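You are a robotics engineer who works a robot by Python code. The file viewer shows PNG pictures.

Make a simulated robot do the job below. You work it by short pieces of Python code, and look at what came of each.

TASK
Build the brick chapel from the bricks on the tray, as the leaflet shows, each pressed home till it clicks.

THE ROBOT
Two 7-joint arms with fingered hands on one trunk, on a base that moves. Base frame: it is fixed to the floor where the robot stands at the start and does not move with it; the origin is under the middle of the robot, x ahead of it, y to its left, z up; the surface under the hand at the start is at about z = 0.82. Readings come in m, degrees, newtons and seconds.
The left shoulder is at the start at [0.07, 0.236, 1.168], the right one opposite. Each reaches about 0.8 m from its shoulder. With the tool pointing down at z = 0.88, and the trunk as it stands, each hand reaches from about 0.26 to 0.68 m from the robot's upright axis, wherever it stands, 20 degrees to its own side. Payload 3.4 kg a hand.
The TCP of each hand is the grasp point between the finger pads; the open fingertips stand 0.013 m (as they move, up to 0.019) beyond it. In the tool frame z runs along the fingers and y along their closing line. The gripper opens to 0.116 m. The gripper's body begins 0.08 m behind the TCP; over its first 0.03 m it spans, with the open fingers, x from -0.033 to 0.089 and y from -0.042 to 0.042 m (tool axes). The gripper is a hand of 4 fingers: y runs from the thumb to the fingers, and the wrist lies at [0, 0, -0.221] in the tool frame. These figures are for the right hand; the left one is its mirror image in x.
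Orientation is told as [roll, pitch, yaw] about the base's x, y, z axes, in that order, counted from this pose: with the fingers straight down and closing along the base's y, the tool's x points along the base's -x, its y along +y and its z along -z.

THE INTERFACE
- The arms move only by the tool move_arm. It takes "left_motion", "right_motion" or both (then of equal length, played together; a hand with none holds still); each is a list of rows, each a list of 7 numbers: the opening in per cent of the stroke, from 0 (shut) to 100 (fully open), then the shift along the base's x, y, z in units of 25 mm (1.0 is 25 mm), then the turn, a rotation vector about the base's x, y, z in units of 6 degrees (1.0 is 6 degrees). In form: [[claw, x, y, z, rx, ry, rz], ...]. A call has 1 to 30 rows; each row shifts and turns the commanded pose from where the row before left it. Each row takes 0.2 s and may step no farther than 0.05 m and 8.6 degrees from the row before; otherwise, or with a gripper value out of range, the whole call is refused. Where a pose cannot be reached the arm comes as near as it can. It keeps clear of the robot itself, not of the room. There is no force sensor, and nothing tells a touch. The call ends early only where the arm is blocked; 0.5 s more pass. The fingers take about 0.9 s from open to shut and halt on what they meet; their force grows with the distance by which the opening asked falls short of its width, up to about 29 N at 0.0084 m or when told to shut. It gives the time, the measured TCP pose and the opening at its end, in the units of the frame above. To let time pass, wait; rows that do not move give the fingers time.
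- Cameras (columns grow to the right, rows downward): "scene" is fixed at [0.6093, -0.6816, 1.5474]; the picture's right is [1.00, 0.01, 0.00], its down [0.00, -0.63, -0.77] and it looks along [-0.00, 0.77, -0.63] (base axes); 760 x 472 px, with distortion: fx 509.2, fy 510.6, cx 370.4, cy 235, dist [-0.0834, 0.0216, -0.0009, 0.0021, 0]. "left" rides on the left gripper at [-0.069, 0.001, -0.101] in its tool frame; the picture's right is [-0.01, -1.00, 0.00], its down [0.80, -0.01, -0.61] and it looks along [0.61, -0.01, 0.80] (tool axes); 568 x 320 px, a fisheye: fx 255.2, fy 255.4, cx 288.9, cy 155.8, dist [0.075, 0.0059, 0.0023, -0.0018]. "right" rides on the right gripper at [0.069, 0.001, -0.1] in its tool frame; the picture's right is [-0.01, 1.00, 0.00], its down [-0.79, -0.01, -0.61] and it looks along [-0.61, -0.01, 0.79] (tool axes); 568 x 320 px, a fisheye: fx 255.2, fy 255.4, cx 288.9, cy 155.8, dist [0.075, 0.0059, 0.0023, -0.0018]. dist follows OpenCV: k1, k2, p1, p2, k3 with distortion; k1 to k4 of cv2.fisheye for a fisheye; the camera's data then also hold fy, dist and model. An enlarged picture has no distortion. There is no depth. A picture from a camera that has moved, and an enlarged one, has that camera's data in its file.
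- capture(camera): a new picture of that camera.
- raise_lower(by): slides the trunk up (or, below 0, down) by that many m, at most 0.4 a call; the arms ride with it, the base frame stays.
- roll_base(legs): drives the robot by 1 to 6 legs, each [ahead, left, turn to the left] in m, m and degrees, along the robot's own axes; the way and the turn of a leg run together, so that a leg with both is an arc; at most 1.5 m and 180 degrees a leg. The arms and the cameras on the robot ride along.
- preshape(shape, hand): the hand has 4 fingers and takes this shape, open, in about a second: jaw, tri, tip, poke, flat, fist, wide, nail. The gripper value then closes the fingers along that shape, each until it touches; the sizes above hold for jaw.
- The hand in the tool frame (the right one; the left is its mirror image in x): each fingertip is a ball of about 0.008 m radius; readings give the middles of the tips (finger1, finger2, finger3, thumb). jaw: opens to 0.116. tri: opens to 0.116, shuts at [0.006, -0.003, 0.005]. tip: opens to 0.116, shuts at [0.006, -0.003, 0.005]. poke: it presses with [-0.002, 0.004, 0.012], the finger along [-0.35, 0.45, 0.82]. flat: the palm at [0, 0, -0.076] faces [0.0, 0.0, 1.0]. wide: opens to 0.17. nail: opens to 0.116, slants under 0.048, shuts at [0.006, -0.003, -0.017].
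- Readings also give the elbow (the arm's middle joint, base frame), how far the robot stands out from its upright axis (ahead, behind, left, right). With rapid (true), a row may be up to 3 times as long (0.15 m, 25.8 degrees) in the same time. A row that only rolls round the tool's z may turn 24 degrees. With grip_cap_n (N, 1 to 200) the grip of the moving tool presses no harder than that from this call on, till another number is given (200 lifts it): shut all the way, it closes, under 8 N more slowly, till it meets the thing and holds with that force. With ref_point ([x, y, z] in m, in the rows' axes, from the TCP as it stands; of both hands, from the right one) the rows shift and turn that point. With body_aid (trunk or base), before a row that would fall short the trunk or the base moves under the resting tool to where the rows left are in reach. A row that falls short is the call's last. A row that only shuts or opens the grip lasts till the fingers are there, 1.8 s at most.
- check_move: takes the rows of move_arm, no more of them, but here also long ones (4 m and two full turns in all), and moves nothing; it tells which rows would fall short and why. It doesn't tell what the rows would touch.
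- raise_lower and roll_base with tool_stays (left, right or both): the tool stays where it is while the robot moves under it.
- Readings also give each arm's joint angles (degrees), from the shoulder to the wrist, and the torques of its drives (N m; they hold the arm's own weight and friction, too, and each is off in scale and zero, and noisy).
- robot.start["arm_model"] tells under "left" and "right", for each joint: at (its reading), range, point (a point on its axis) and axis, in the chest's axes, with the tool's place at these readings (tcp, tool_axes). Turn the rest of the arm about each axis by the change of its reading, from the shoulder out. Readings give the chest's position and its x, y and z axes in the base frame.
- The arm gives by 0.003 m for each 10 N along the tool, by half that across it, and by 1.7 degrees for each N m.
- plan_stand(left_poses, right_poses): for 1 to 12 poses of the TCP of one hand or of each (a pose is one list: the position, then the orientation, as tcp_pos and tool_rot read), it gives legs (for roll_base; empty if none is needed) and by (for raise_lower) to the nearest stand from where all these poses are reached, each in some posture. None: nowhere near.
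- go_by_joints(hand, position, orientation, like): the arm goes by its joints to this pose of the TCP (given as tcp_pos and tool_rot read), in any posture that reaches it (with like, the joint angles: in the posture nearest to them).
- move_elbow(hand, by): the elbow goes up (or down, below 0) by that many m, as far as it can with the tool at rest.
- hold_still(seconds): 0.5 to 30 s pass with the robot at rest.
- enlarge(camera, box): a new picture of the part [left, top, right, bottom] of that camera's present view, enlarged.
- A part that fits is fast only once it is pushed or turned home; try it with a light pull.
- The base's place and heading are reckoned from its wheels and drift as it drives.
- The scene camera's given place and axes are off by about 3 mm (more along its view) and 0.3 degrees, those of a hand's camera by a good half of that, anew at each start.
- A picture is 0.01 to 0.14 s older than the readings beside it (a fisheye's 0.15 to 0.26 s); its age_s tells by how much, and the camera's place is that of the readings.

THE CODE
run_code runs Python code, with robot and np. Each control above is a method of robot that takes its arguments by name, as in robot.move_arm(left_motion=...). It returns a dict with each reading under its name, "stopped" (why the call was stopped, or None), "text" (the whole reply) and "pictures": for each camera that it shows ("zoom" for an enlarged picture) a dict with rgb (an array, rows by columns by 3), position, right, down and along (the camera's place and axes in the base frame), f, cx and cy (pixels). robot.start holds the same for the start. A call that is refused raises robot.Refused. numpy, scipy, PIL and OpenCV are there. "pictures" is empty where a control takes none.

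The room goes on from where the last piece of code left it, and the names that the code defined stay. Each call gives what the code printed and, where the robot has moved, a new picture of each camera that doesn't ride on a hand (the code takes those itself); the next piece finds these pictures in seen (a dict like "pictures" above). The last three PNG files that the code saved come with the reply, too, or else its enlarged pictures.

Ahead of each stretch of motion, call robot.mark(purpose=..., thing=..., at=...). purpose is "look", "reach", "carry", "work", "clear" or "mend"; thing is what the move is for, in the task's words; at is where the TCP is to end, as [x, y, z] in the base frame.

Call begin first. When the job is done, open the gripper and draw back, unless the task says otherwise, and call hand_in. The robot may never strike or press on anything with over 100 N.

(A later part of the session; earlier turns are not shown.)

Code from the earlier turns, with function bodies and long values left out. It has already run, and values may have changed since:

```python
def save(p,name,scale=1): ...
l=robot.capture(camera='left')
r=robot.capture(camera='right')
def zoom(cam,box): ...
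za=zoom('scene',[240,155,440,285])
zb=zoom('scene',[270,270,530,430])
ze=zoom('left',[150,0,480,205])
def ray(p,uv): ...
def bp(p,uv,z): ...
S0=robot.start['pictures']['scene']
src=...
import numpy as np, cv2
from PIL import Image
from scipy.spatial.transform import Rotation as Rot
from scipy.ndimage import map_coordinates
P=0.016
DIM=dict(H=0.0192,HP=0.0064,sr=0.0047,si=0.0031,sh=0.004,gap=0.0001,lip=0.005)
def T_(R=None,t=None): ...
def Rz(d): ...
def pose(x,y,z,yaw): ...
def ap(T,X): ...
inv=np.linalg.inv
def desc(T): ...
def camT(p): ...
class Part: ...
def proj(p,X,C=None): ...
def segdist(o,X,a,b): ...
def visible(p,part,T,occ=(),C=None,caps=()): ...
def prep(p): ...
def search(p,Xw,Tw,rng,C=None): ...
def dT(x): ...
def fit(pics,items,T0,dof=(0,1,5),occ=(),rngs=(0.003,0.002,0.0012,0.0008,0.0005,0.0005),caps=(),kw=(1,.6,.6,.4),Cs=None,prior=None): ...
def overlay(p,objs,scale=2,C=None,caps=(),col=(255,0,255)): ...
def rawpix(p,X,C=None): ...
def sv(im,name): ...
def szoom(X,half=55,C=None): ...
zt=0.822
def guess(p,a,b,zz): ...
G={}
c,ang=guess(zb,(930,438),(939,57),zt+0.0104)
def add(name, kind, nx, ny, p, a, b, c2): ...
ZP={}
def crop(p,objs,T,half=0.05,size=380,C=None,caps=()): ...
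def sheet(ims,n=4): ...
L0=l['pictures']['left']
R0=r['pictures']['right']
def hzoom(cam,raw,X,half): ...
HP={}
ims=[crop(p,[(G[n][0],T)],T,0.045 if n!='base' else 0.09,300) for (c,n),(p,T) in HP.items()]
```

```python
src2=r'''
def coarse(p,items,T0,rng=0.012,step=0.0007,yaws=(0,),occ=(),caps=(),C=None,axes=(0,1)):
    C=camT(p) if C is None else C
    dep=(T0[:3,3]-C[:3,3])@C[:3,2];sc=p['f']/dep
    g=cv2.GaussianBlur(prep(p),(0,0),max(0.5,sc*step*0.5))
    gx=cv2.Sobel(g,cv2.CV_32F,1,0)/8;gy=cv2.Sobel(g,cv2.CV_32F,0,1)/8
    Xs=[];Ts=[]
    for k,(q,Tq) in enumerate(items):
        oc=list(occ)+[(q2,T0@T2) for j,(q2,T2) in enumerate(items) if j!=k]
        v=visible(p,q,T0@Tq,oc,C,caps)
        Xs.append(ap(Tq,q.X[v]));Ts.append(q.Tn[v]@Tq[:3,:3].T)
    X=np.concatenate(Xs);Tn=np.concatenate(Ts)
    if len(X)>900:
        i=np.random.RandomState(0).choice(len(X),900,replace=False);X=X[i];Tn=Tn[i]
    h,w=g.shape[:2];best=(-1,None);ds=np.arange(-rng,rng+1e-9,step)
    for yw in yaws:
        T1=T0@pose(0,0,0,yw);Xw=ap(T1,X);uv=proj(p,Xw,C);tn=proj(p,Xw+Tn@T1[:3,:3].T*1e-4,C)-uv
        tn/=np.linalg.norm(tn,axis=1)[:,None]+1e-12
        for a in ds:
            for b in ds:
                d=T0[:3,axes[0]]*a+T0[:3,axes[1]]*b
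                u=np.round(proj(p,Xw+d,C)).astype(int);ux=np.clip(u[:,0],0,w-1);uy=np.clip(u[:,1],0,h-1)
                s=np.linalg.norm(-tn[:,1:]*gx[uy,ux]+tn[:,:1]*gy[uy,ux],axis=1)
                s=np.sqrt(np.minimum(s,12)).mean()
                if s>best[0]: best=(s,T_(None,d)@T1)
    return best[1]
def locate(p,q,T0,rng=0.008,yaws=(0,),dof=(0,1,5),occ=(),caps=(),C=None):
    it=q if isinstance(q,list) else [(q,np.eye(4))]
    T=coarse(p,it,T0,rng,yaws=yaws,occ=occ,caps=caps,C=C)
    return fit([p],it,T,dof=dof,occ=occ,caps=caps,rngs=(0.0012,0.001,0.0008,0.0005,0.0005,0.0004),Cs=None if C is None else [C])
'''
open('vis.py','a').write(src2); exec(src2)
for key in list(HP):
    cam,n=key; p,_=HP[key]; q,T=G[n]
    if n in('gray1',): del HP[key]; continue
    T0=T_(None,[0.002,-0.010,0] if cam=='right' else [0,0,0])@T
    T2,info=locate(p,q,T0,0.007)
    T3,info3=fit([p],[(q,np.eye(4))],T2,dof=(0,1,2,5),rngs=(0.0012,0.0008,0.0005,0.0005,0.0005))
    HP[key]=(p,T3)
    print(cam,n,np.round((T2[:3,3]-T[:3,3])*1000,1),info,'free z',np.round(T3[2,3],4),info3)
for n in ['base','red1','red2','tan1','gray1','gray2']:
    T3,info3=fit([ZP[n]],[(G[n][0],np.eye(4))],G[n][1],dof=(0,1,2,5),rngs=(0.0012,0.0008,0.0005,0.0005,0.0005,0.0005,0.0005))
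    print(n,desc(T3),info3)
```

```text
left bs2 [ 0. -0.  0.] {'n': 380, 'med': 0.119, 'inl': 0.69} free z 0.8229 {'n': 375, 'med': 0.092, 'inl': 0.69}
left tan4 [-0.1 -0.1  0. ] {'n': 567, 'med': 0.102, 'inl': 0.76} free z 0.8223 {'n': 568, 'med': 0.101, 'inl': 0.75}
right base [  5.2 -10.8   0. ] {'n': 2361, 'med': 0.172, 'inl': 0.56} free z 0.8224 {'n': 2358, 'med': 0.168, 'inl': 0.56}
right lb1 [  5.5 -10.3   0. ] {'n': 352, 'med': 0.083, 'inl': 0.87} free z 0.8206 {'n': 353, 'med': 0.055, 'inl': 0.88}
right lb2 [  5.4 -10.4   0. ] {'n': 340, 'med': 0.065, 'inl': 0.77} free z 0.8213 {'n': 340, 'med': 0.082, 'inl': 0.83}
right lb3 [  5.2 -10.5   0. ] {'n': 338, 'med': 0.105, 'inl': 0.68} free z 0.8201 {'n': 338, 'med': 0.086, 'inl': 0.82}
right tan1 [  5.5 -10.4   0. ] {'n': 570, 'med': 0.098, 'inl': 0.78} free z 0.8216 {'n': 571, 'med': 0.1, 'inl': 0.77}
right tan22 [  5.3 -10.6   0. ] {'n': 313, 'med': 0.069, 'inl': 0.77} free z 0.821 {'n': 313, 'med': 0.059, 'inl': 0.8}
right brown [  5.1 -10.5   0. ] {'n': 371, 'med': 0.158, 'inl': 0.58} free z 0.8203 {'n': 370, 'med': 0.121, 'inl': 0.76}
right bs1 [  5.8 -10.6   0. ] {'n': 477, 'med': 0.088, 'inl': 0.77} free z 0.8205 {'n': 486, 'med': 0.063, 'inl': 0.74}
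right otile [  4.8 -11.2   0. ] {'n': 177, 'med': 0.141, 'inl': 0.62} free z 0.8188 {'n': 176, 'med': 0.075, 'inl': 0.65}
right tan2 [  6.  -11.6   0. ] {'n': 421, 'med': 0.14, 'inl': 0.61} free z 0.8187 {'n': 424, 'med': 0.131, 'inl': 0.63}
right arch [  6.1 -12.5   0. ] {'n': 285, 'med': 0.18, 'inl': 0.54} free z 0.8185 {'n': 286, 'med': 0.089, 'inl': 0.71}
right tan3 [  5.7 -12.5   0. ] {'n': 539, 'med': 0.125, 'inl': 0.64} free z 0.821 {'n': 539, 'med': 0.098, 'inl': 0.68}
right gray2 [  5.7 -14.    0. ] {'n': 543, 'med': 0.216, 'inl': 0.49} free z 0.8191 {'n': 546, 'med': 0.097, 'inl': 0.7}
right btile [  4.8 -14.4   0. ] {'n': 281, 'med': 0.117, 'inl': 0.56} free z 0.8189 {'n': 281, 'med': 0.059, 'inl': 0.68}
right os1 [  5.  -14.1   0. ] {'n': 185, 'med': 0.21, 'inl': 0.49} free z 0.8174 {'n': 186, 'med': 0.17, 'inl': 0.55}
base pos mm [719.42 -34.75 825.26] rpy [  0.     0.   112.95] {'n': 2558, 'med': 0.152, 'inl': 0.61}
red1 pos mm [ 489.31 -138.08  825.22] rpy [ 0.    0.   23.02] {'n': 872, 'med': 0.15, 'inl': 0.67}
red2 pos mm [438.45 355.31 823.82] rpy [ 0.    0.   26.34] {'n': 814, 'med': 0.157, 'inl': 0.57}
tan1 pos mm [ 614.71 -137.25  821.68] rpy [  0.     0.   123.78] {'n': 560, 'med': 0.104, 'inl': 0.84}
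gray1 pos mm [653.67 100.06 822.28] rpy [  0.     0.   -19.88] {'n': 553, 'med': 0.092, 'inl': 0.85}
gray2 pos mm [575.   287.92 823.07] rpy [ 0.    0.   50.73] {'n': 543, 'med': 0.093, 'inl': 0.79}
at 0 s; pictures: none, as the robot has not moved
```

```python
def sc_dim(d,keys):
    tot=[]
    for key in keys:
        p,T=HP[key]; q0=G[key[1]][0]; q=Part(q0.kind,q0.nx,q0.ny,d)
        T2,info=fit([p],[(q,np.eye(4))],T,dof=(0,1,2,5),rngs=(0.0007,0.0005,0.0005))
        v=visible(p,q,T2); m,nr,w,sc=search(p,ap(T2,q.X[v]),q.Tn[v]@T2[:3,:3].T,0.0006)
        r_=np.abs(((proj(p,ap(T2,q.X[v]))-m)*nr).sum(1)/sc*1000)
        tot.append([np.mean(np.minimum(r_[q.K[v]==k],0.3)) for k in range(4)])
    return np.round(np.mean(tot,0),3)
keys=[('left','tan4'),('right','lb1'),('right','lb2'),('right','tan1'),('right','tan22')]
for k,vals in dict(sh=[0.0035,0.004,0.0044,0.0046,0.005],sr=[0.0045,0.0047,0.0049],si=[0.0027,0.0029,0.0031,0.0033],gap=[0,0.0001,0.0002,0.0003],H=[0.0188,0.0192,0.0196]).items():
    for v in vals:
        d=dict(DIM); d[k]=v; print(k,v,sc_dim(d,keys))
for v in [0.004,0.005,0.0058,0.0064,0.007]:
    d=dict(DIM); d['lip']=v; print('lip',v,sc_dim(d,[('left','bs2'),('right','bs1')]))
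sv(np.hstack([crop(HP[k][0],[(G[k[1]][0],HP[k][1])],HP[k][1],0.03,750) for k in [('right','lb1'),('left','bs2')]]),'a.png')
```

```text
sh 0.0035 [0.07  0.178 0.194 0.111]
sh 0.004 [0.055 0.136 0.185 0.128]
sh 0.0044 [0.056 0.176 0.19  0.137]
sh 0.0046 [0.059 0.208 0.186 0.14 ]
sh 0.005 [0.069 0.242 0.205 0.145]
sr 0.0045 [0.054 0.123 0.186 0.134]
sr 0.0047 [0.055 0.136 0.185 0.128]
sr 0.0049 [0.057 0.245 0.185 0.122]
si 0.0027 [0.054 0.136 0.176 0.129]
si 0.0029 [0.056 0.137 0.08  0.125]
si 0.0031 [0.055 0.136 0.185 0.128]
si 0.0033 [0.055 0.135 0.281 0.129]
gap 0 [0.061 0.135 0.177 0.126]
gap 0.0001 [0.055 0.136 0.185 0.128]
gap 0.0002 [0.055 0.144 0.2   0.132]
gap 0.0003 [0.059 0.157 0.212 0.138]
H 0.0188 [0.053 0.136 0.186 0.102]
H 0.0192 [0.055 0.136 0.185 0.128]
H 0.0196 [0.057 0.136 0.185 0.201]
lip 0.004 [0.103 0.185 0.132 0.187]
lip 0.005 [0.11  0.186 0.131 0.184]
lip 0.0058 [0.128 0.175 0.127 0.127]
lip 0.0064 [0.109 0.176 0.123 0.075]
lip 0.007 [0.075 0.188 0.123 0.097]
at 0 s; pictures: a.png
```

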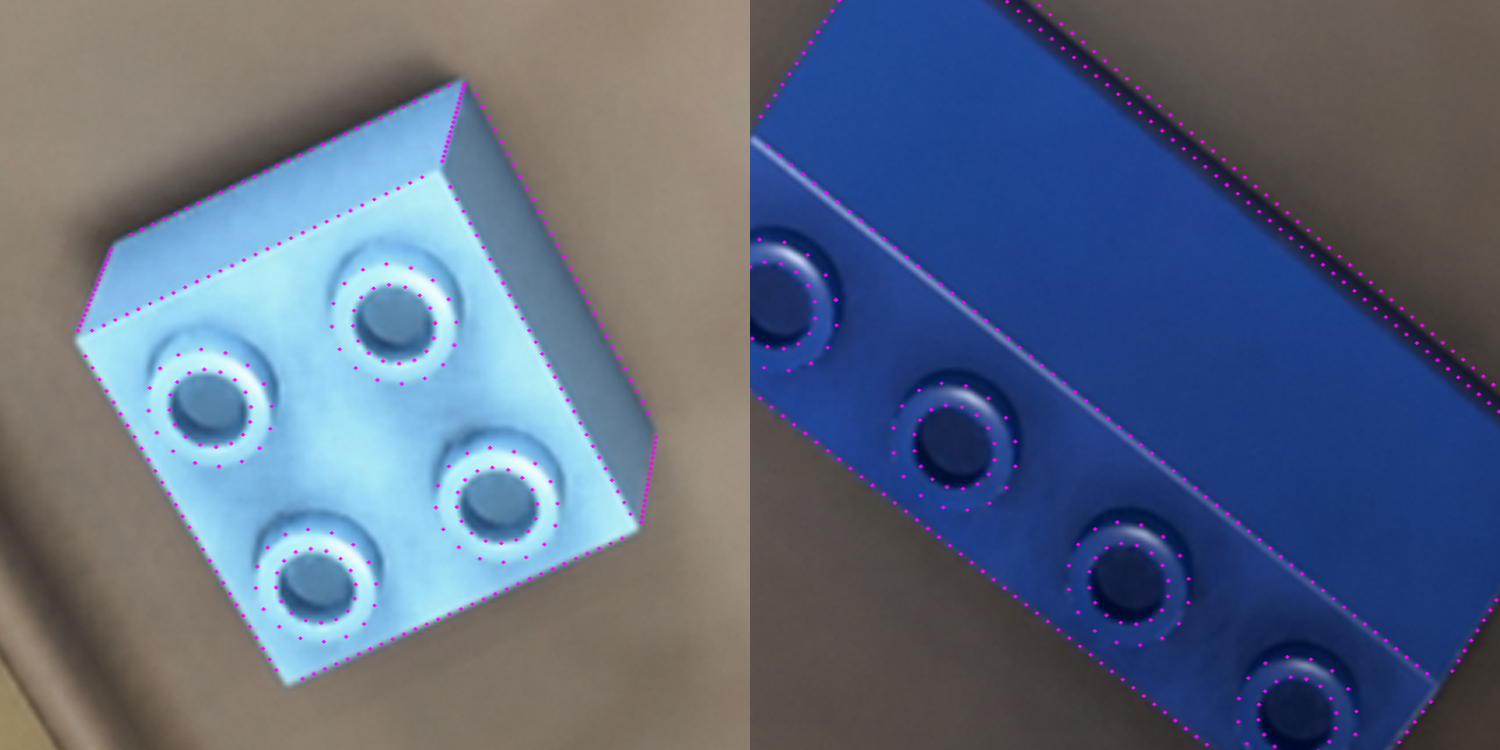

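```python
DIM.update(si=0.0029,sr=0.0046,lip=0.0064)
for n in G: G[n][0]=Part(G[n][0].kind,G[n][0].nx,G[n][0].ny)
def ortho(p,zz,x0=0.0,x1=1.2,y0=-0.7,y1=0.7,res=0.0015):
    xs=np.arange(x1,x0,-res); ys=np.arange(y1,y0,-res)
    X,Y=np.meshgrid(xs,ys,indexing='ij'); Pw=np.stack([X,Y,X*0+zz],-1).reshape(-1,3)
    u=rawpix(p,Pw).reshape(X.shape+(2,)).astype(np.float32)
    ok=((Pw-p['position'])@p['along']>0.03).reshape(X.shape)
    u[~ok]=-10
    im=cv2.remap(np.asarray(p['rgb']).astype(np.uint8),u[...,0],u[...,1],cv2.INTER_LINEAR)
    for x in np.arange(x0,x1,0.1): cv2.line(im,(0,int((x1-x)/res)),(im.shape[1],int((x1-x)/res)),(255,255,255),1); cv2.putText(im,'%.1f'%x,(2,int((x1-x)/res)-2),0,0.45,(255,255,0),1)
    for y in np.arange(y0,y1,0.1): cv2.line(im,(int((y1-y)/res),0),(int((y1-y)/res),im.shape[0]),(255,255,255),1); cv2.putText(im,'%.1f'%y,(int((y1-y)/res)+2,12),0,0.45,(255,255,0),1)
    return im
sv(ortho(S0,0.822),'a.png'); sv(ortho(R0,0.822),'b.png'); sv(ortho(L0,0.822),'c.png')
def tri2(p1,u1,p2,u2):
    d1=ray(p1,u1)[0];d2=ray(p2,u2)[0];o1=p1['position'];o2=p2['position']
    t=np.linalg.lstsq(np.stack([d1,-d2],1),o2-o1,rcond=None)[0]
    return o1+t[0]*d1,o2+t[1]*d2
print('basket near corner',tri2(S0,(357,417),R0,(203,106)))
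print('basket far corner',tri2(S0,(677,293),R0,(320,272)))
```

```text
basket near corner (array([ 0.58792017, -0.29029372,  0.89000001]), array([ 0.56479229, -0.30235592,  0.88357235]))
basket far corner (array([ 1.16197095, -0.05063835,  0.89517094]), array([ 1.13910367, -0.0856773 ,  0.84189776]))
at 0 s; pictures: a.png, b.png, c.png
```

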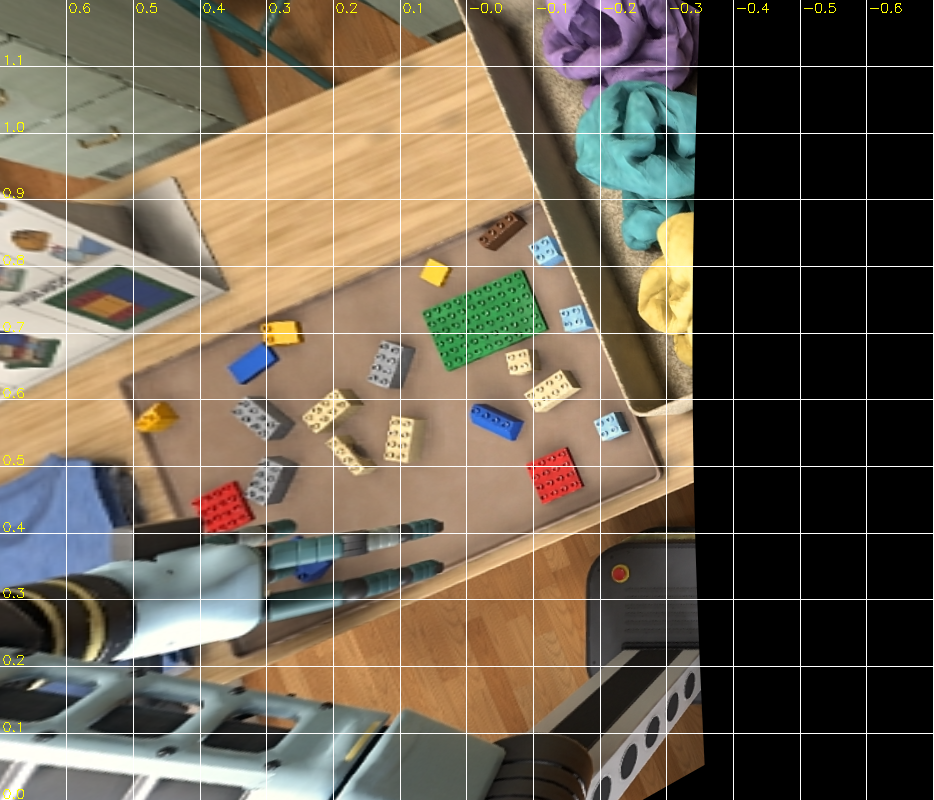

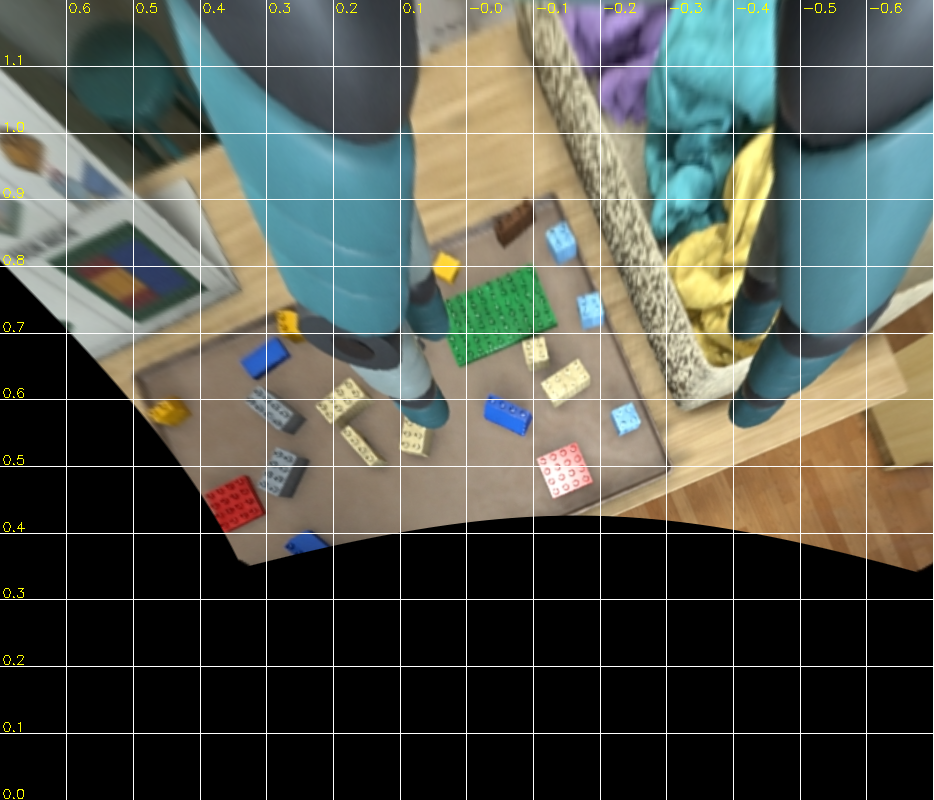

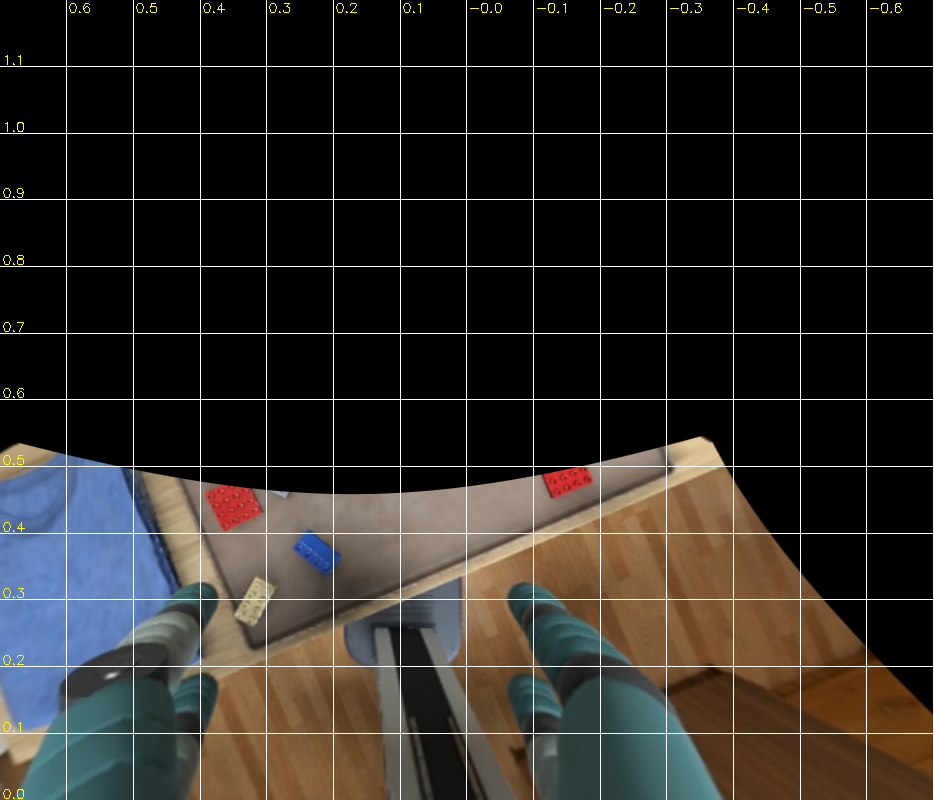

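```python
AM=robot.start['arm_model']
def fk(h,qd):
    m=AM[h]; T=np.eye(4); pts=[];axs=[]
    for i in range(7):
        a=np.array(m['axis'][i]);a=a/np.linalg.norm(a);p=np.array(m['point'][i])
        pts.append(ap(T,p));axs.append(T[:3,:3]@a)
        R=Rot.from_rotvec(a*np.radians(qd[i]-m['at'][i])).as_matrix()
        T=T@T_(R,p-R@p)
    Rt=np.array(m['tool_axes']).T;u,s,vt=np.linalg.svd(Rt)
    return T@T_(u@vt,m['tcp']),np.array(pts),np.array(axs)
def ik(h,Tg,q0,margin=4,it=60):
    rg=np.array(AM[h]['range']);lo=rg[:,0]+margin;hi=rg[:,1]-margin;q=np.clip(np.array(q0,float),lo,hi)
    for k in range(it):
        T,pts,axs=fk(h,q)
        e=np.r_[Tg[:3,3]-T[:3,3],0.2*Rot.from_matrix(Tg[:3,:3]@T[:3,:3].T).as_rotvec()]
        if np.linalg.norm(e)<2e-4: return q,0
        J=np.vstack([np.cross(axs,T[:3,3]-pts).T,0.2*axs.T])
        dq=J.T@np.linalg.solve(J@J.T+1e-4*np.eye(6),e)
        bad=((q<=lo)&(dq<0))|((q>=hi)&(dq>0)); J[:,bad]=0
        dq=np.degrees(J.T@np.linalg.solve(J@J.T+1e-4*np.eye(6),e)); dq*=min(1,20/np.abs(dq).max())
        q=np.clip(q+dq,lo,hi)
    return q,np.linalg.norm(e)
RD=np.diag([-1.,1,-1])
def tool(x,y,z,yaw): return T_(Rz(yaw)@RD,[x,y,z])
TAB=pose(0,0,0,23)
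for n,(q,T) in G.items(): print(n,np.round(ap(inv(TAB),T[:3,3]+[0.005,-0.01,0])[:2],3),round(np.degrees(np.arctan2(T[1,0],T[0,0]))-23))
for h in('left','right'):
    s=1 if h=='left' else -1
    for xy in [(0.5,-0.1*s),(0.5,0.1*s),(0.6,0.2*s),(0.3,0.1*s),(0.3,0.35*s),(0.55,0.4*s)]:
        q,e=ik(h,tool(xy[0],xy[1],0.84-1.168,0),AM[h]['at']); print(h,xy,np.round(q),round(e,3),np.round(fk(h,q)[1][3]+[0,0,1.168],2))
```

```text
base [ 0.651 -0.322] 90
red1 [ 0.398 -0.327] 0
lb1 [ 0.431 -0.437] 1
lb2 [ 0.597 -0.452] -8
lb3 [ 0.705 -0.451] 6
tan1 [ 0.513 -0.378] 101
tan22 [ 0.569 -0.355] -11
brown [ 0.759 -0.401] 107
bs1 [ 0.504 -0.28 ] -138
otile [ 0.745 -0.282] -50
gray1 [ 0.642 -0.174] -43
tan2 [ 0.533 -0.15 ] -33
arch [ 0.542 -0.068] 18
tan3 [ 0.613 -0.068] 107
gray2 [0.643 0.031] 28
gray3 [0.554 0.056] -49
btile [0.727 0.021] 103
os1 [ 0.747 -0.044] -11
os2 [0.709 0.179] 105
red2 [0.544 0.147] 3
bs2 [0.432 0.047] 28
tan4 [0.404 0.155] -52
left (0.5, -0.1) [  76.  -15.  -91.   42. -101.   82.  -32.] 0 [0.32 0.14 1.11]
left (0.5, 0.1) [  73.   28.  -87.   84. -104.   84.  -33.] 0 [0.31 0.34 1.1 ]
left (0.6, 0.2) [  75.   23.  -83.   51. -102.   83.  -62.] 0 [0.32 0.32 1.11]
left (0.3, 0.1) [  69.   43.  -94.  131. -113.   87.   -0.] 0 [0.27 0.4  1.09]
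left (0.3, 0.35) [  61.   96.  -86.  134. -105.   70.  -50.] 0 [0.07 0.51 1.17]
left (0.55, 0.4) [ 71.  51. -79.  63. -99.  81. -78.] 0 [0.25 0.43 1.11]
right (0.5, 0.1) [  76.  -15.  -89.   42. -103.   83.  148.] 0 [ 0.32 -0.14  1.11]
right (0.5, -0.1) [  72.   28.  -85.   84. -105.   85.  147.] 0 [ 0.31 -0.34  1.09]
right (0.6, -0.2) [  74.   23.  -81.   51. -103.   83.  118.] 0 [ 0.32 -0.32  1.1 ]
right (0.3, -0.1) [  37.   38.  -64.  131. -128.  107.  168.] 0 [ 0.22 -0.38  0.99]
right (0.3, -0.35) [  59.   96.  -84.  134. -105.   70.  130.] 0 [ 0.07 -0.51  1.17]
right (0.55, -0.4) [ 71.  51. -78.  63. -99.  82. 101.] 0 [ 0.25 -0.43  1.11]
at 0 s; pictures: none, as the robot has not moved
```

```python
off=np.array([0.004,-0.008,0])
PB=T_(None,off)@G['base'][1]@pose(0,0,0,180)   # plate frame: +x = u, toward the right
def slot(u,v,z,yaw): return pose((u-5)*P,(v-3)*P,z,yaw)
H=0.0192;HPL=0.0064
z1=HPL;z2=z1+H;z3=z2+H;z4=z3+HPL;z5=z4+H;z6=z5+H;z7=z6+H;z8=z7+H
plan=[('gray2','left',slot(5,4,z1,0)),('gray3','left',slot(5,2,z1,0)),('gray1','right',slot(8,3,z1,90)),
('brown','right',slot(2.5,3,z1,90)),('arch','left',slot(1.5,3,z1,90)),
('lb3','right',slot(6,4,z2,0)),('lb2','right',slot(6,2,z2,0)),
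('tan1','right',slot(8,3,z2,90)),('tan3','left',slot(4,3,z2,90)),('tan4','left',slot(2,3,z2,90)),
('red1','right',slot(7,3,z3,0)),('red2','left',slot(3,3,z3,0)),
('bs1','right',slot(7,4,z4,180)),('bs2','left',slot(7,2,z4,0)),
('tan2','right',slot(3,3,z4,0)),('btile','left',slot(7,3,z5,0)),
('tan22','right',slot(3,3,z5,0)),('lb1','right',slot(3,3,z6,0)),
('os1','left',slot(4,3,z7,90)),('os2','left',slot(2,3,z7,-90)),('otile','right',slot(3,3,z8,0))]
pts={'left':[],'right':[]}
for n,h,S in plan:
    a=G[n][1][:3,3]+off; b=(PB@S)[:3,3]
    pts[h]+=[a+[0,0,0.018],a+[0,0,0.09],b+[0,0,0.018],b+[0,0,0.05]]
res=[]
for hd in np.arange(0,31,5):
  for n_ in np.arange(0.1,0.24,0.01):
    for t_ in np.arange(-0.34,-0.1,0.01):
      for dz in (0,-0.04):
        B=pose(*ap(TAB,[n_,t_,0]),hd);mx=0;mn=9
        for h,s in(('left',1),('right',-1)):
            d=np.linalg.norm(ap(inv(B),np.array(pts[h])+[0,0,0.221])-[0.0715,0.236*s,1.168+dz],axis=1);mx=max(mx,d.max());mn=min(mn,d.min())
        res.append((min(0.583-mx,mn-0.19),hd,n_,t_,dz,mx,mn))
res.sort(reverse=True)
for r_ in res[:12]: print(np.round(r_,3))
for r_ in [x for x in res if x[4]==0][:6]: print(np.round(r_,3))
print(robot.check_move(right_motion=[[100,-8,3,-10,0,0,0]]))
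```

```text
[ 2.00e-02  2.50e+01  1.90e-01 -3.40e-01 -4.00e-02  5.63e-01  2.12e-01]
[ 1.90e-02  2.50e+01  1.50e-01 -2.60e-01 -4.00e-02  5.62e-01  2.09e-01]
[ 1.90e-02  2.50e+01  1.90e-01 -3.30e-01  0.00e+00  5.64e-01  2.09e-01]
[ 1.90e-02  2.50e+01  1.50e-01 -2.50e-01  0.00e+00  5.64e-01  2.10e-01]
[ 1.80e-02  2.50e+01  1.80e-01 -3.20e-01 -4.00e-02  5.61e-01  2.08e-01]
[ 1.80e-02  2.50e+01  1.60e-01 -2.90e-01 -4.00e-02  5.65e-01  2.11e-01]
[ 1.80e-02  2.50e+01  1.70e-01 -3.10e-01 -4.00e-02  5.65e-01  2.11e-01]
[ 1.80e-02  2.50e+01  2.00e-01 -3.40e-01  0.00e+00  5.61e-01  2.08e-01]
[ 1.80e-02  2.50e+01  1.50e-01 -2.40e-01  0.00e+00  5.63e-01  2.08e-01]
[ 1.70e-02  2.50e+01  1.50e-01 -2.70e-01 -4.00e-02  5.66e-01  2.12e-01]
[ 1.70e-02  2.50e+01  1.80e-01 -3.30e-01 -4.00e-02  5.66e-01  2.14e-01]
[ 1.70e-02  2.50e+01  1.50e-01 -2.50e-01 -4.00e-02  5.58e-01  2.07e-01]
[ 1.90e-02  2.50e+01  1.90e-01 -3.30e-01  0.00e+00  5.64e-01  2.09e-01]
[ 1.90e-02  2.50e+01  1.50e-01 -2.50e-01  0.00e+00  5.64e-01  2.10e-01]
[ 1.80e-02  2.50e+01  2.00e-01 -3.40e-01  0.00e+00  5.61e-01  2.08e-01]
[ 1.80e-02  2.50e+01  1.50e-01 -2.40e-01  0.00e+00  5.63e-01  2.08e-01]
[ 1.60e-02  2.50e+01  1.70e-01 -3.00e-01  0.00e+00  5.67e-01  2.09e-01]
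[ 1.60e-02  2.00e+01  2.20e-01 -3.40e-01  0.00e+00  5.64e-01  2.06e-01]
{'stopped': None, 'text': 'every row is in reach\nright fingertips at the last pose, as now bent (base frame): [[0.254, -0.033, 0.859], [0.292, -0.033, 0.859], [0.292, -0.165, 0.859], [0.254, -0.165, 0.859]]', 'every row is in reach': '', 'right fingertips at the last pose, as now bent (base frame)': [[0.254, -0.033, 0.859], [0.292, -0.033, 0.859], [0.292, -0.165, 0.859], [0.254, -0.165, 0.859]], 'pictures': {}}
at 0 s; pictures: scene
```

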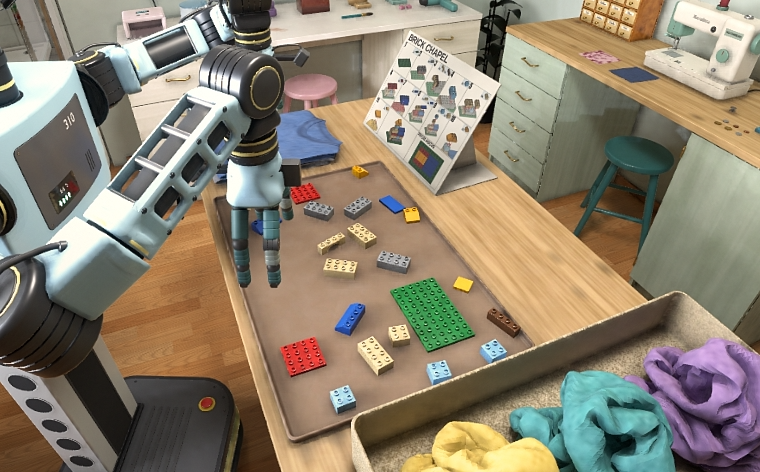

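```python
robot.mark(purpose='reach',thing='bricks on the tray',at=[0.474,-0.394,1.113])
ST=robot.roll_base(legs=[[0,-0.22,0]]); print(ST['text'])
R1=robot.capture(camera='right')['pictures']['right']; save(R1,'r.png',2)
zu=zoom('right',[150,0,560,150]); save(zu,'u.png',2)
```

```text
time: 2.2
left_tcp_pos: [0.4169, -0.0653, 1.1245]
left_tool_rot: [0.2, 0.2, 0.2]
left_opening: 0.1159
left_shape: jaw
left_fingertips: [[-0.0187, 0.0661, 0.0047], [0.0192, 0.0661, 0.0053], [0.0191, -0.0664, 0.0052], [-0.0187, -0.0658, 0.0042]]
left_joint angles: [98.2, 42.5, -67.1, 106.3, -75.1, 115.2, -21.6]
left_joint torques: [11.16, 0.1, 4.99, -0.63, -0.07, -0.05, -0.11]
left_elbow: [0.2879, 0.1772, 1.2114]
right_tcp_pos: [0.4768, -0.3984, 1.1137]
right_tool_rot: [0.2, 0.2, 0.2]
right_opening: 0.116
right_shape: jaw
right_fingertips: [[0.0186, 0.0658, 0.0047], [-0.0187, 0.0658, 0.0054], [-0.0185, -0.0661, 0.0053], [0.0194, -0.0656, 0.0047]]
right_joint angles: [96.2, 38.7, -68.1, 92.9, -83.3, 115.3, 146.7]
right_joint torques: [13.77, 0.49, 6.86, -0.88, -0.05, 0.04, -0.09]
right_elbow: [0.3016, -0.6079, 1.2044]
trunk travel left (down, up): [-0.675, 0.265]
robot x, y, heading: [0.0051, -0.2264, 0.1]
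stands out: [0.524, 0.263, 0.472, 0.462]
chest position: [0.0057, -0.225, 1.1687]
chest axes: [[1.0, 0.0036, -0.003], [-0.0036, 1.0, 0.001], [0.003, -0.001, 1.0]]
at 2 s; pictures: scene, r.png, u.png
```

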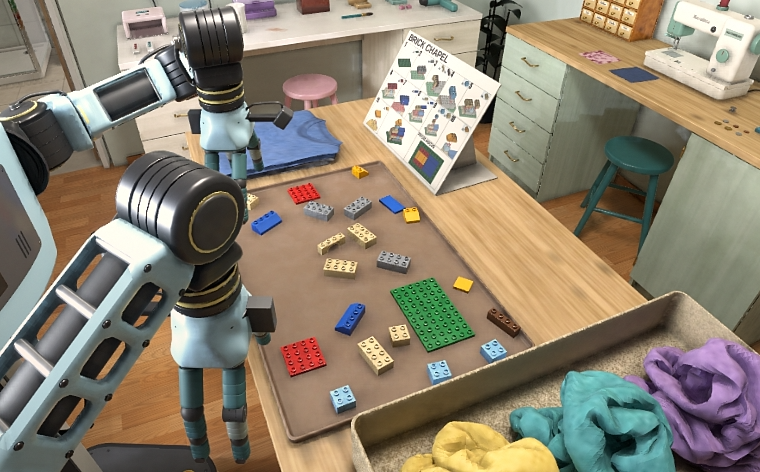

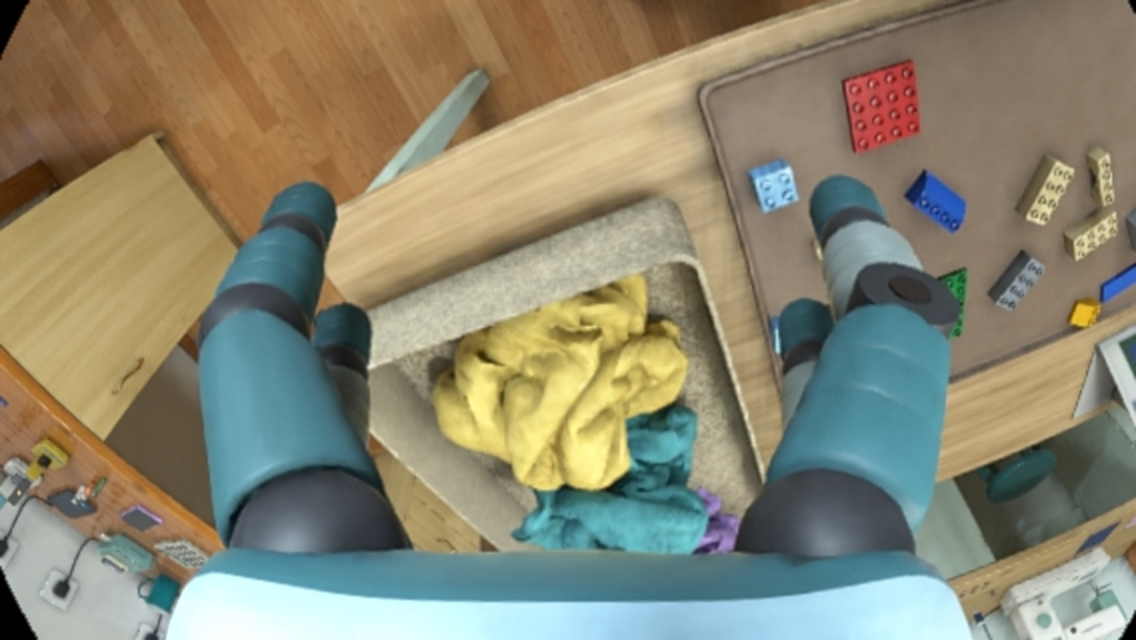

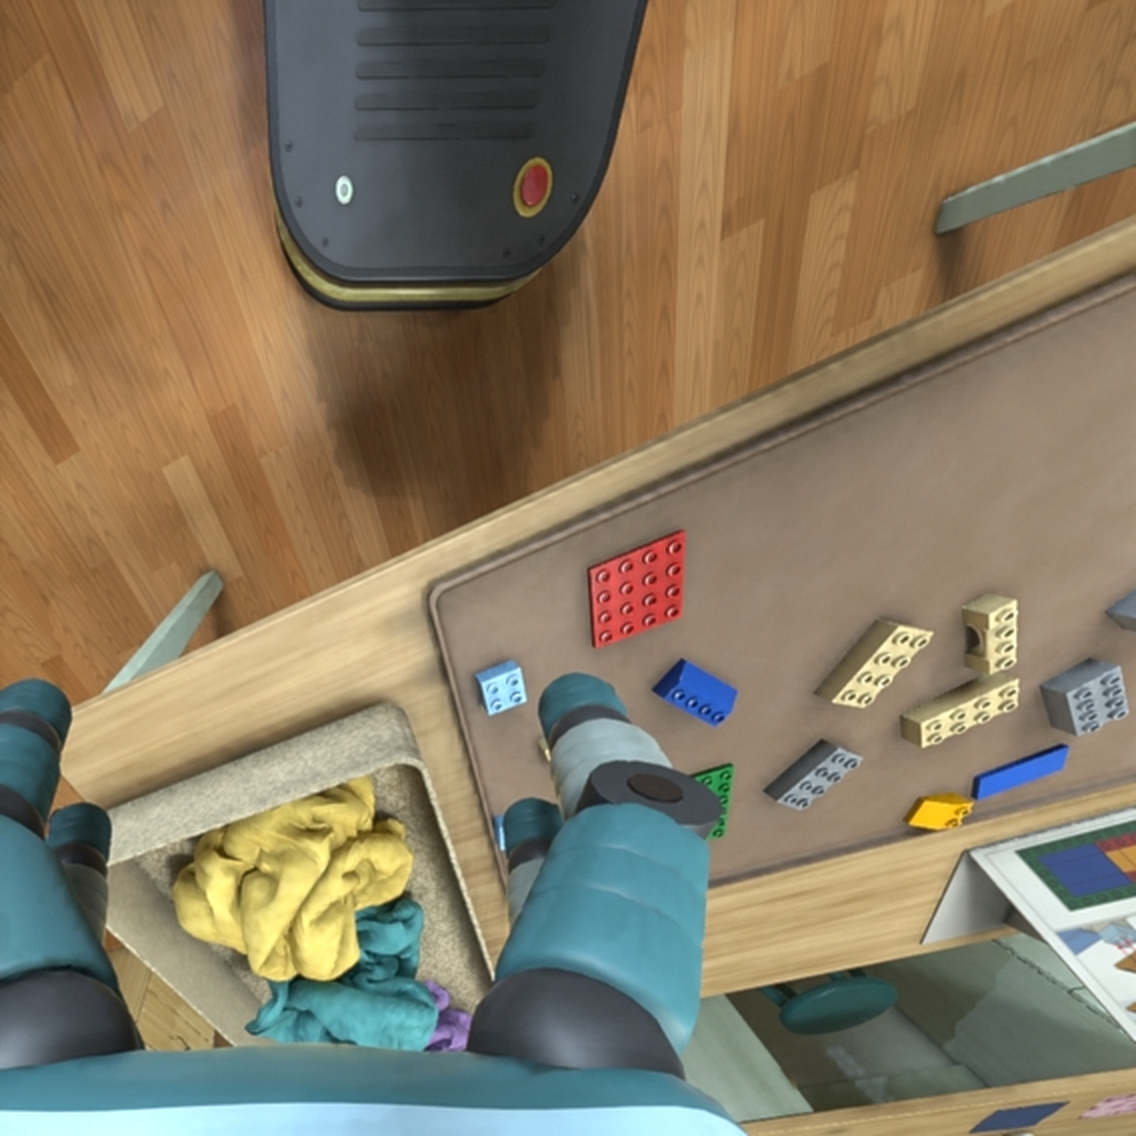

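```python
for n in ['bs2','red2']:
    q,T=G[n]; p=szoom(T[:3,3]+[0,0,0.01],60); T2,info=locate(p,q,T,0.012); print(n,desc(T),desc(T2),info); ZP[n]=p; G[n][1]=T2
robot.mark(purpose='reach',thing='bricks on the tray',at=[0.735,-0.137,1.113])
ST=robot.roll_base(legs=[[0.239,0.006,24]]); print(ST['text'])
R2=robot.capture(camera='right')['pictures']['right']; save(R2,'r.png',2)
L2=robot.capture(camera='left')['pictures']['left']; save(L2,'l.png',2)
```

```text
bs2 pos mm [374.09 222.45 822.  ] rpy [ 0.    0.   50.51] pos mm [366.37 233.09 822.  ] rpy [ 0.    0.   50.63] {'n': 456, 'med': 0.148, 'inl': 0.67}
red2 pos mm [438.05 357.94 822.  ] rpy [ 0.    0.   26.27] pos mm [438.   357.99 822.  ] rpy [ 0.    0.   26.33] {'n': 843, 'med': 0.127, 'inl': 0.68}
time: 4.6
left_tcp_pos: [0.5505, 0.1454, 1.1236]
left_tool_rot: [0.0, 0.2, 24.1]
left_opening: 0.1159
left_shape: jaw
left_fingertips: [[-0.0187, 0.0661, 0.0047], [0.0192, 0.0661, 0.0053], [0.0191, -0.0664, 0.0052], [-0.0187, -0.0658, 0.0042]]
left_joint angles: [98.2, 42.5, -67.1, 106.2, -75.1, 115.2, -21.7]
left_joint torques: [11.51, 0.32, 5.53, -0.68, 0.02, -0.07, -0.08]
left_elbow: [0.3347, 0.3115, 1.2125]
right_tcp_pos: [0.7415, -0.1353, 1.1134]
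right_tool_rot: [0.0, 0.1, 24.0]
right_opening: 0.116
right_shape: jaw
right_fingertips: [[0.0186, 0.0658, 0.0047], [-0.0187, 0.0658, 0.0054], [-0.0185, -0.0661, 0.0053], [0.0194, -0.0656, 0.0047]]
right_joint angles: [96.2, 38.6, -68.2, 92.8, -83.3, 115.3, 146.6]
right_joint torques: [14.07, 0.76, 6.65, -0.93, -0.03, 0.12, -0.05]
right_elbow: [0.6651, -0.398, 1.2002]
trunk travel left (down, up): [-0.675, 0.265]
robot x, y, heading: [0.2356, -0.1688, 24.2]
stands out: [0.526, 0.263, 0.474, 0.46]
chest position: [0.239, -0.1679, 1.1692]
chest axes: [[0.9133, 0.4074, -0.0039], [-0.4074, 0.9133, -0.0002], [0.0034, 0.0018, 1.0]]
at 5 s; pictures: scene, r.png, l.png
```

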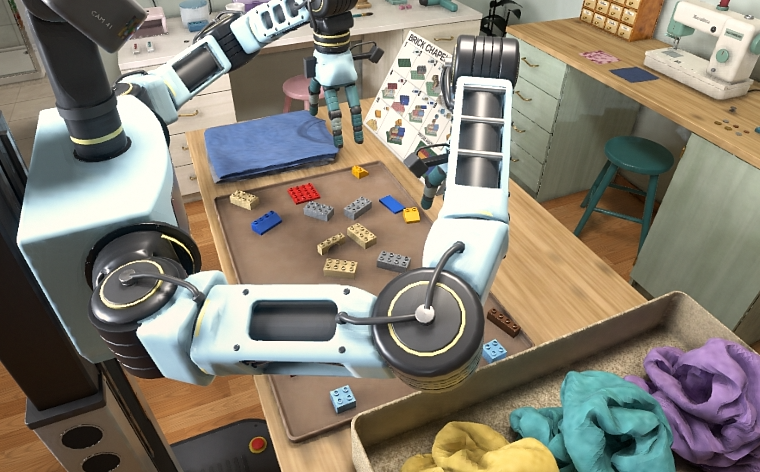

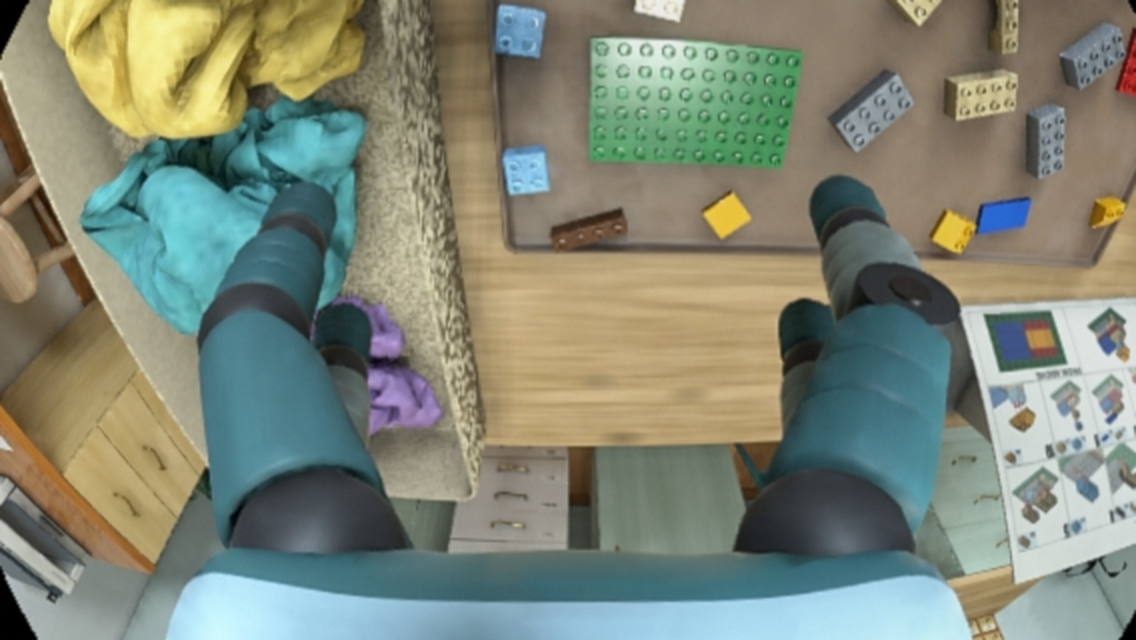

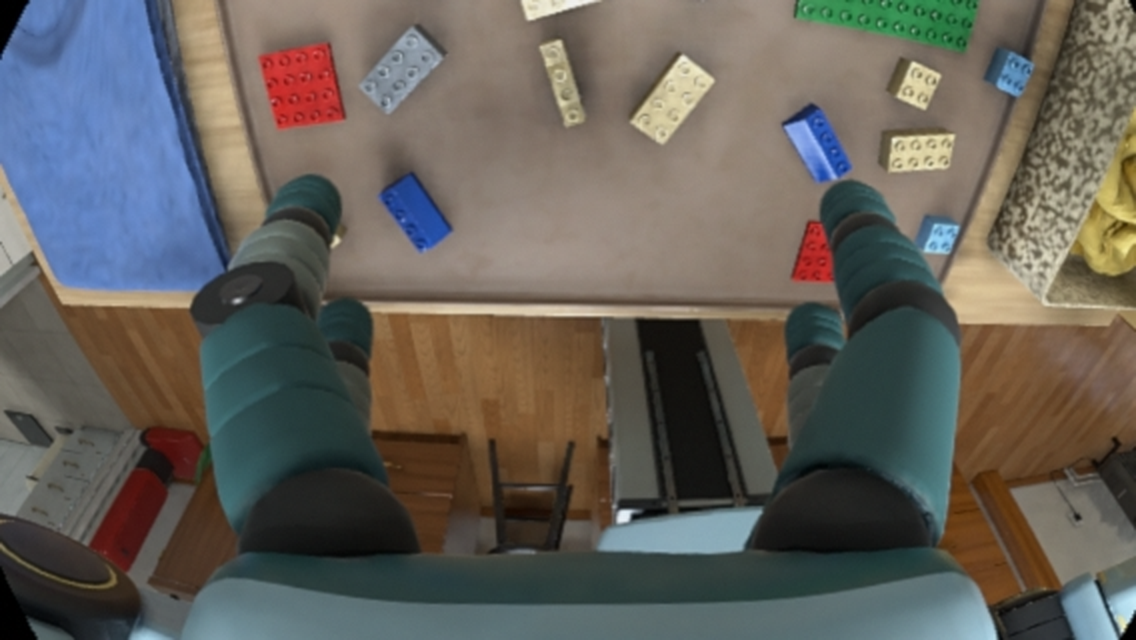

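```python
def tcpT(st,h):
    return T_(Rot.from_euler('xyz',st[h+'_tool_rot'],degrees=True).as_matrix()@RD,st[h+'_tcp_pos'])
def zbox(cam,raw,X,half):
    u=rawpix(raw,X)[0]; Wd,Hd=(760,472) if cam=='scene' else (568,320)
    hx=half; hy=half*(0.62 if cam=='scene' else 1)
    cx=np.clip(u[0],hx,Wd-hx); cy=np.clip(u[1],hy,Hd-hy)
    if abs(cx-u[0])>1 or abs(cy-u[1])>1:
        # keep it centred with a flat box
        hy2=max(3,min(hy,u[1],Hd-u[1])); cy=np.clip(u[1],hy2,Hd-hy2); hy=hy2
    return zoom(cam,[float(cx-hx),float(cy-hy),float(cx+hx),float(cy+hy)])
q,T=G['tan4']; p=szoom(T[:3,3]+[-0.008,0.01,0.01],60); T2,info=locate(p,q,T_(None,[-0.008,0.01,0])@T,0.006); print(desc(T2),info); ZP['tan4']=p; G['tan4'][1]=T2
OBS=[('scene',n,ZP[n],G[n][1]) for n in G]
for (cam,n),(p,T) in HP.items(): OBS.append((cam+'0',n,p,T))
for cam,raw in(('left',L2),('right',R2)):
    offs=np.array([0.005,-0.010,0])
    for n,(q,T) in G.items():
        u=rawpix(raw,T[:3,3]+offs+[0,0,0.01])[0]
        if not(40<u[0]<530 and 0<u[1]<290): continue
        if cam=='left' and n in('tan4','red1'): continue
        p=zbox(cam,raw,T[:3,3]+offs+[0,0,0.01],45 if n!='base' else 65)
        T2,info=locate(p,q,T_(None,offs)@T,0.012 if n!='base' else 0.007)
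        T2,info=fit([p],[(q,np.eye(4))],T2,dof=(0,1,2,5),rngs=(0.001,0.0008,0.0005,0.0005))
        print(cam,n,np.round((T2[:3,3]-T[:3,3])*1000,1),info,round(p['f']))
        OBS.append((cam+'2',n,p,T2))
ims=[crop(p,[(G[n][0],T)],T,0.045 if n!='base' else 0.09,300) for c,n,p,T in OBS if c[-1]=='2']
sv(sheet(ims,5),'a.png')
print(desc(inv(tcpT(ST,'left'))@camT(L2)),desc(inv(tcpT(ST,'right'))@camT(R2)))
print(desc(inv(tcpT(robot.start,'left'))@camT(L0)),desc(inv(tcpT(robot.start,'right'))@camT(R0)))
```

```text
pos mm [297.3  321.65 822.  ] rpy [  0.     0.   -28.96] {'n': 540, 'med': 0.142, 'inl': 0.63}
left lb1 [11.9 -9.1 -3.4] {'n': 329, 'med': 0.077, 'inl': 0.79} 1002
left lb2 [10.6 -5.   0.7] {'n': 342, 'med': 0.136, 'inl': 0.7} 674
left tan1 [11.9 -8.6 -2.7] {'n': 559, 'med': 0.058, 'inl': 0.88} 971
left tan22 [11.8 -8.5 -2.9] {'n': 306, 'med': 0.059, 'inl': 0.92} 903
left bs1 [ 12.  -10.1  -4.6] {'n': 478, 'med': 0.084, 'inl': 0.8} 1199
left tan2 [12.  -9.3 -2.7] {'n': 574, 'med': 0.076, 'inl': 0.87} 1330
left arch [12.  -9.9 -2.9] {'n': 279, 'med': 0.104, 'inl': 0.75} 1350
left gray3 [ 12.2 -10.5  -2.5] {'n': 527, 'med': 0.08, 'inl': 0.89} 1252
left red2 [ 12.6 -11.3  -2.2] {'n': 842, 'med': 0.102, 'inl': 0.76} 1029
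left bs2 [ 11.2 -10.5  -5.3] {'n': 475, 'med': 0.123, 'inl': 0.65} 1401
right base [ 10.6 -11.1  -1. ] {'n': 2656, 'med': 0.13, 'inl': 0.71} 938
right lb2 [ 10.9 -10.9  -1.4] {'n': 340, 'med': 0.069, 'inl': 0.85} 1429
right lb3 [ 11.4 -10.6  -2.1] {'n': 344, 'med': 0.055, 'inl': 0.92} 1459
right brown [ 11.4 -10.2  -2.2] {'n': 389, 'med': 0.111, 'inl': 0.85} 1546
right otile [11.3 -9.9 -3.7] {'n': 186, 'med': 0.043, 'inl': 0.91} 1413
right gray1 [ 10.6 -11.7  -2.2] {'n': 575, 'med': 0.078, 'inl': 0.84} 1002
right arch [ 10.6 -12.3  -2.7] {'n': 283, 'med': 0.097, 'inl': 0.8} 720
right tan3 [ 10.4 -12.   -2.8] {'n': 557, 'med': 0.092, 'inl': 0.74} 719
right gray2 [ 10.2 -11.6  -4.1] {'n': 552, 'med': 0.114, 'inl': 0.67} 630
right btile [ 10.3 -10.4  -4.9] {'n': 278, 'med': 0.101, 'inl': 0.68} 782
right os1 [10.5 -9.1 -5.6] {'n': 281, 'med': 0.154, 'inl': 0.59} 932
pos mm [-68.82   0.83 -98.44] rpy [-3.729e+01 -3.000e-02 -9.053e+01] pos mm [ 7.0190e+01  9.0000e-02 -1.0098e+02] rpy [-3.729e+01  1.000e-02  9.046e+01]
pos mm [ -68.4     1.11 -100.5 ] rpy [-37.42  -0.12 -90.45] pos mm [  68.78   -0.7  -101.48] rpy [-37.34  -0.    90.53]
at 5 s; pictures: a.png
```

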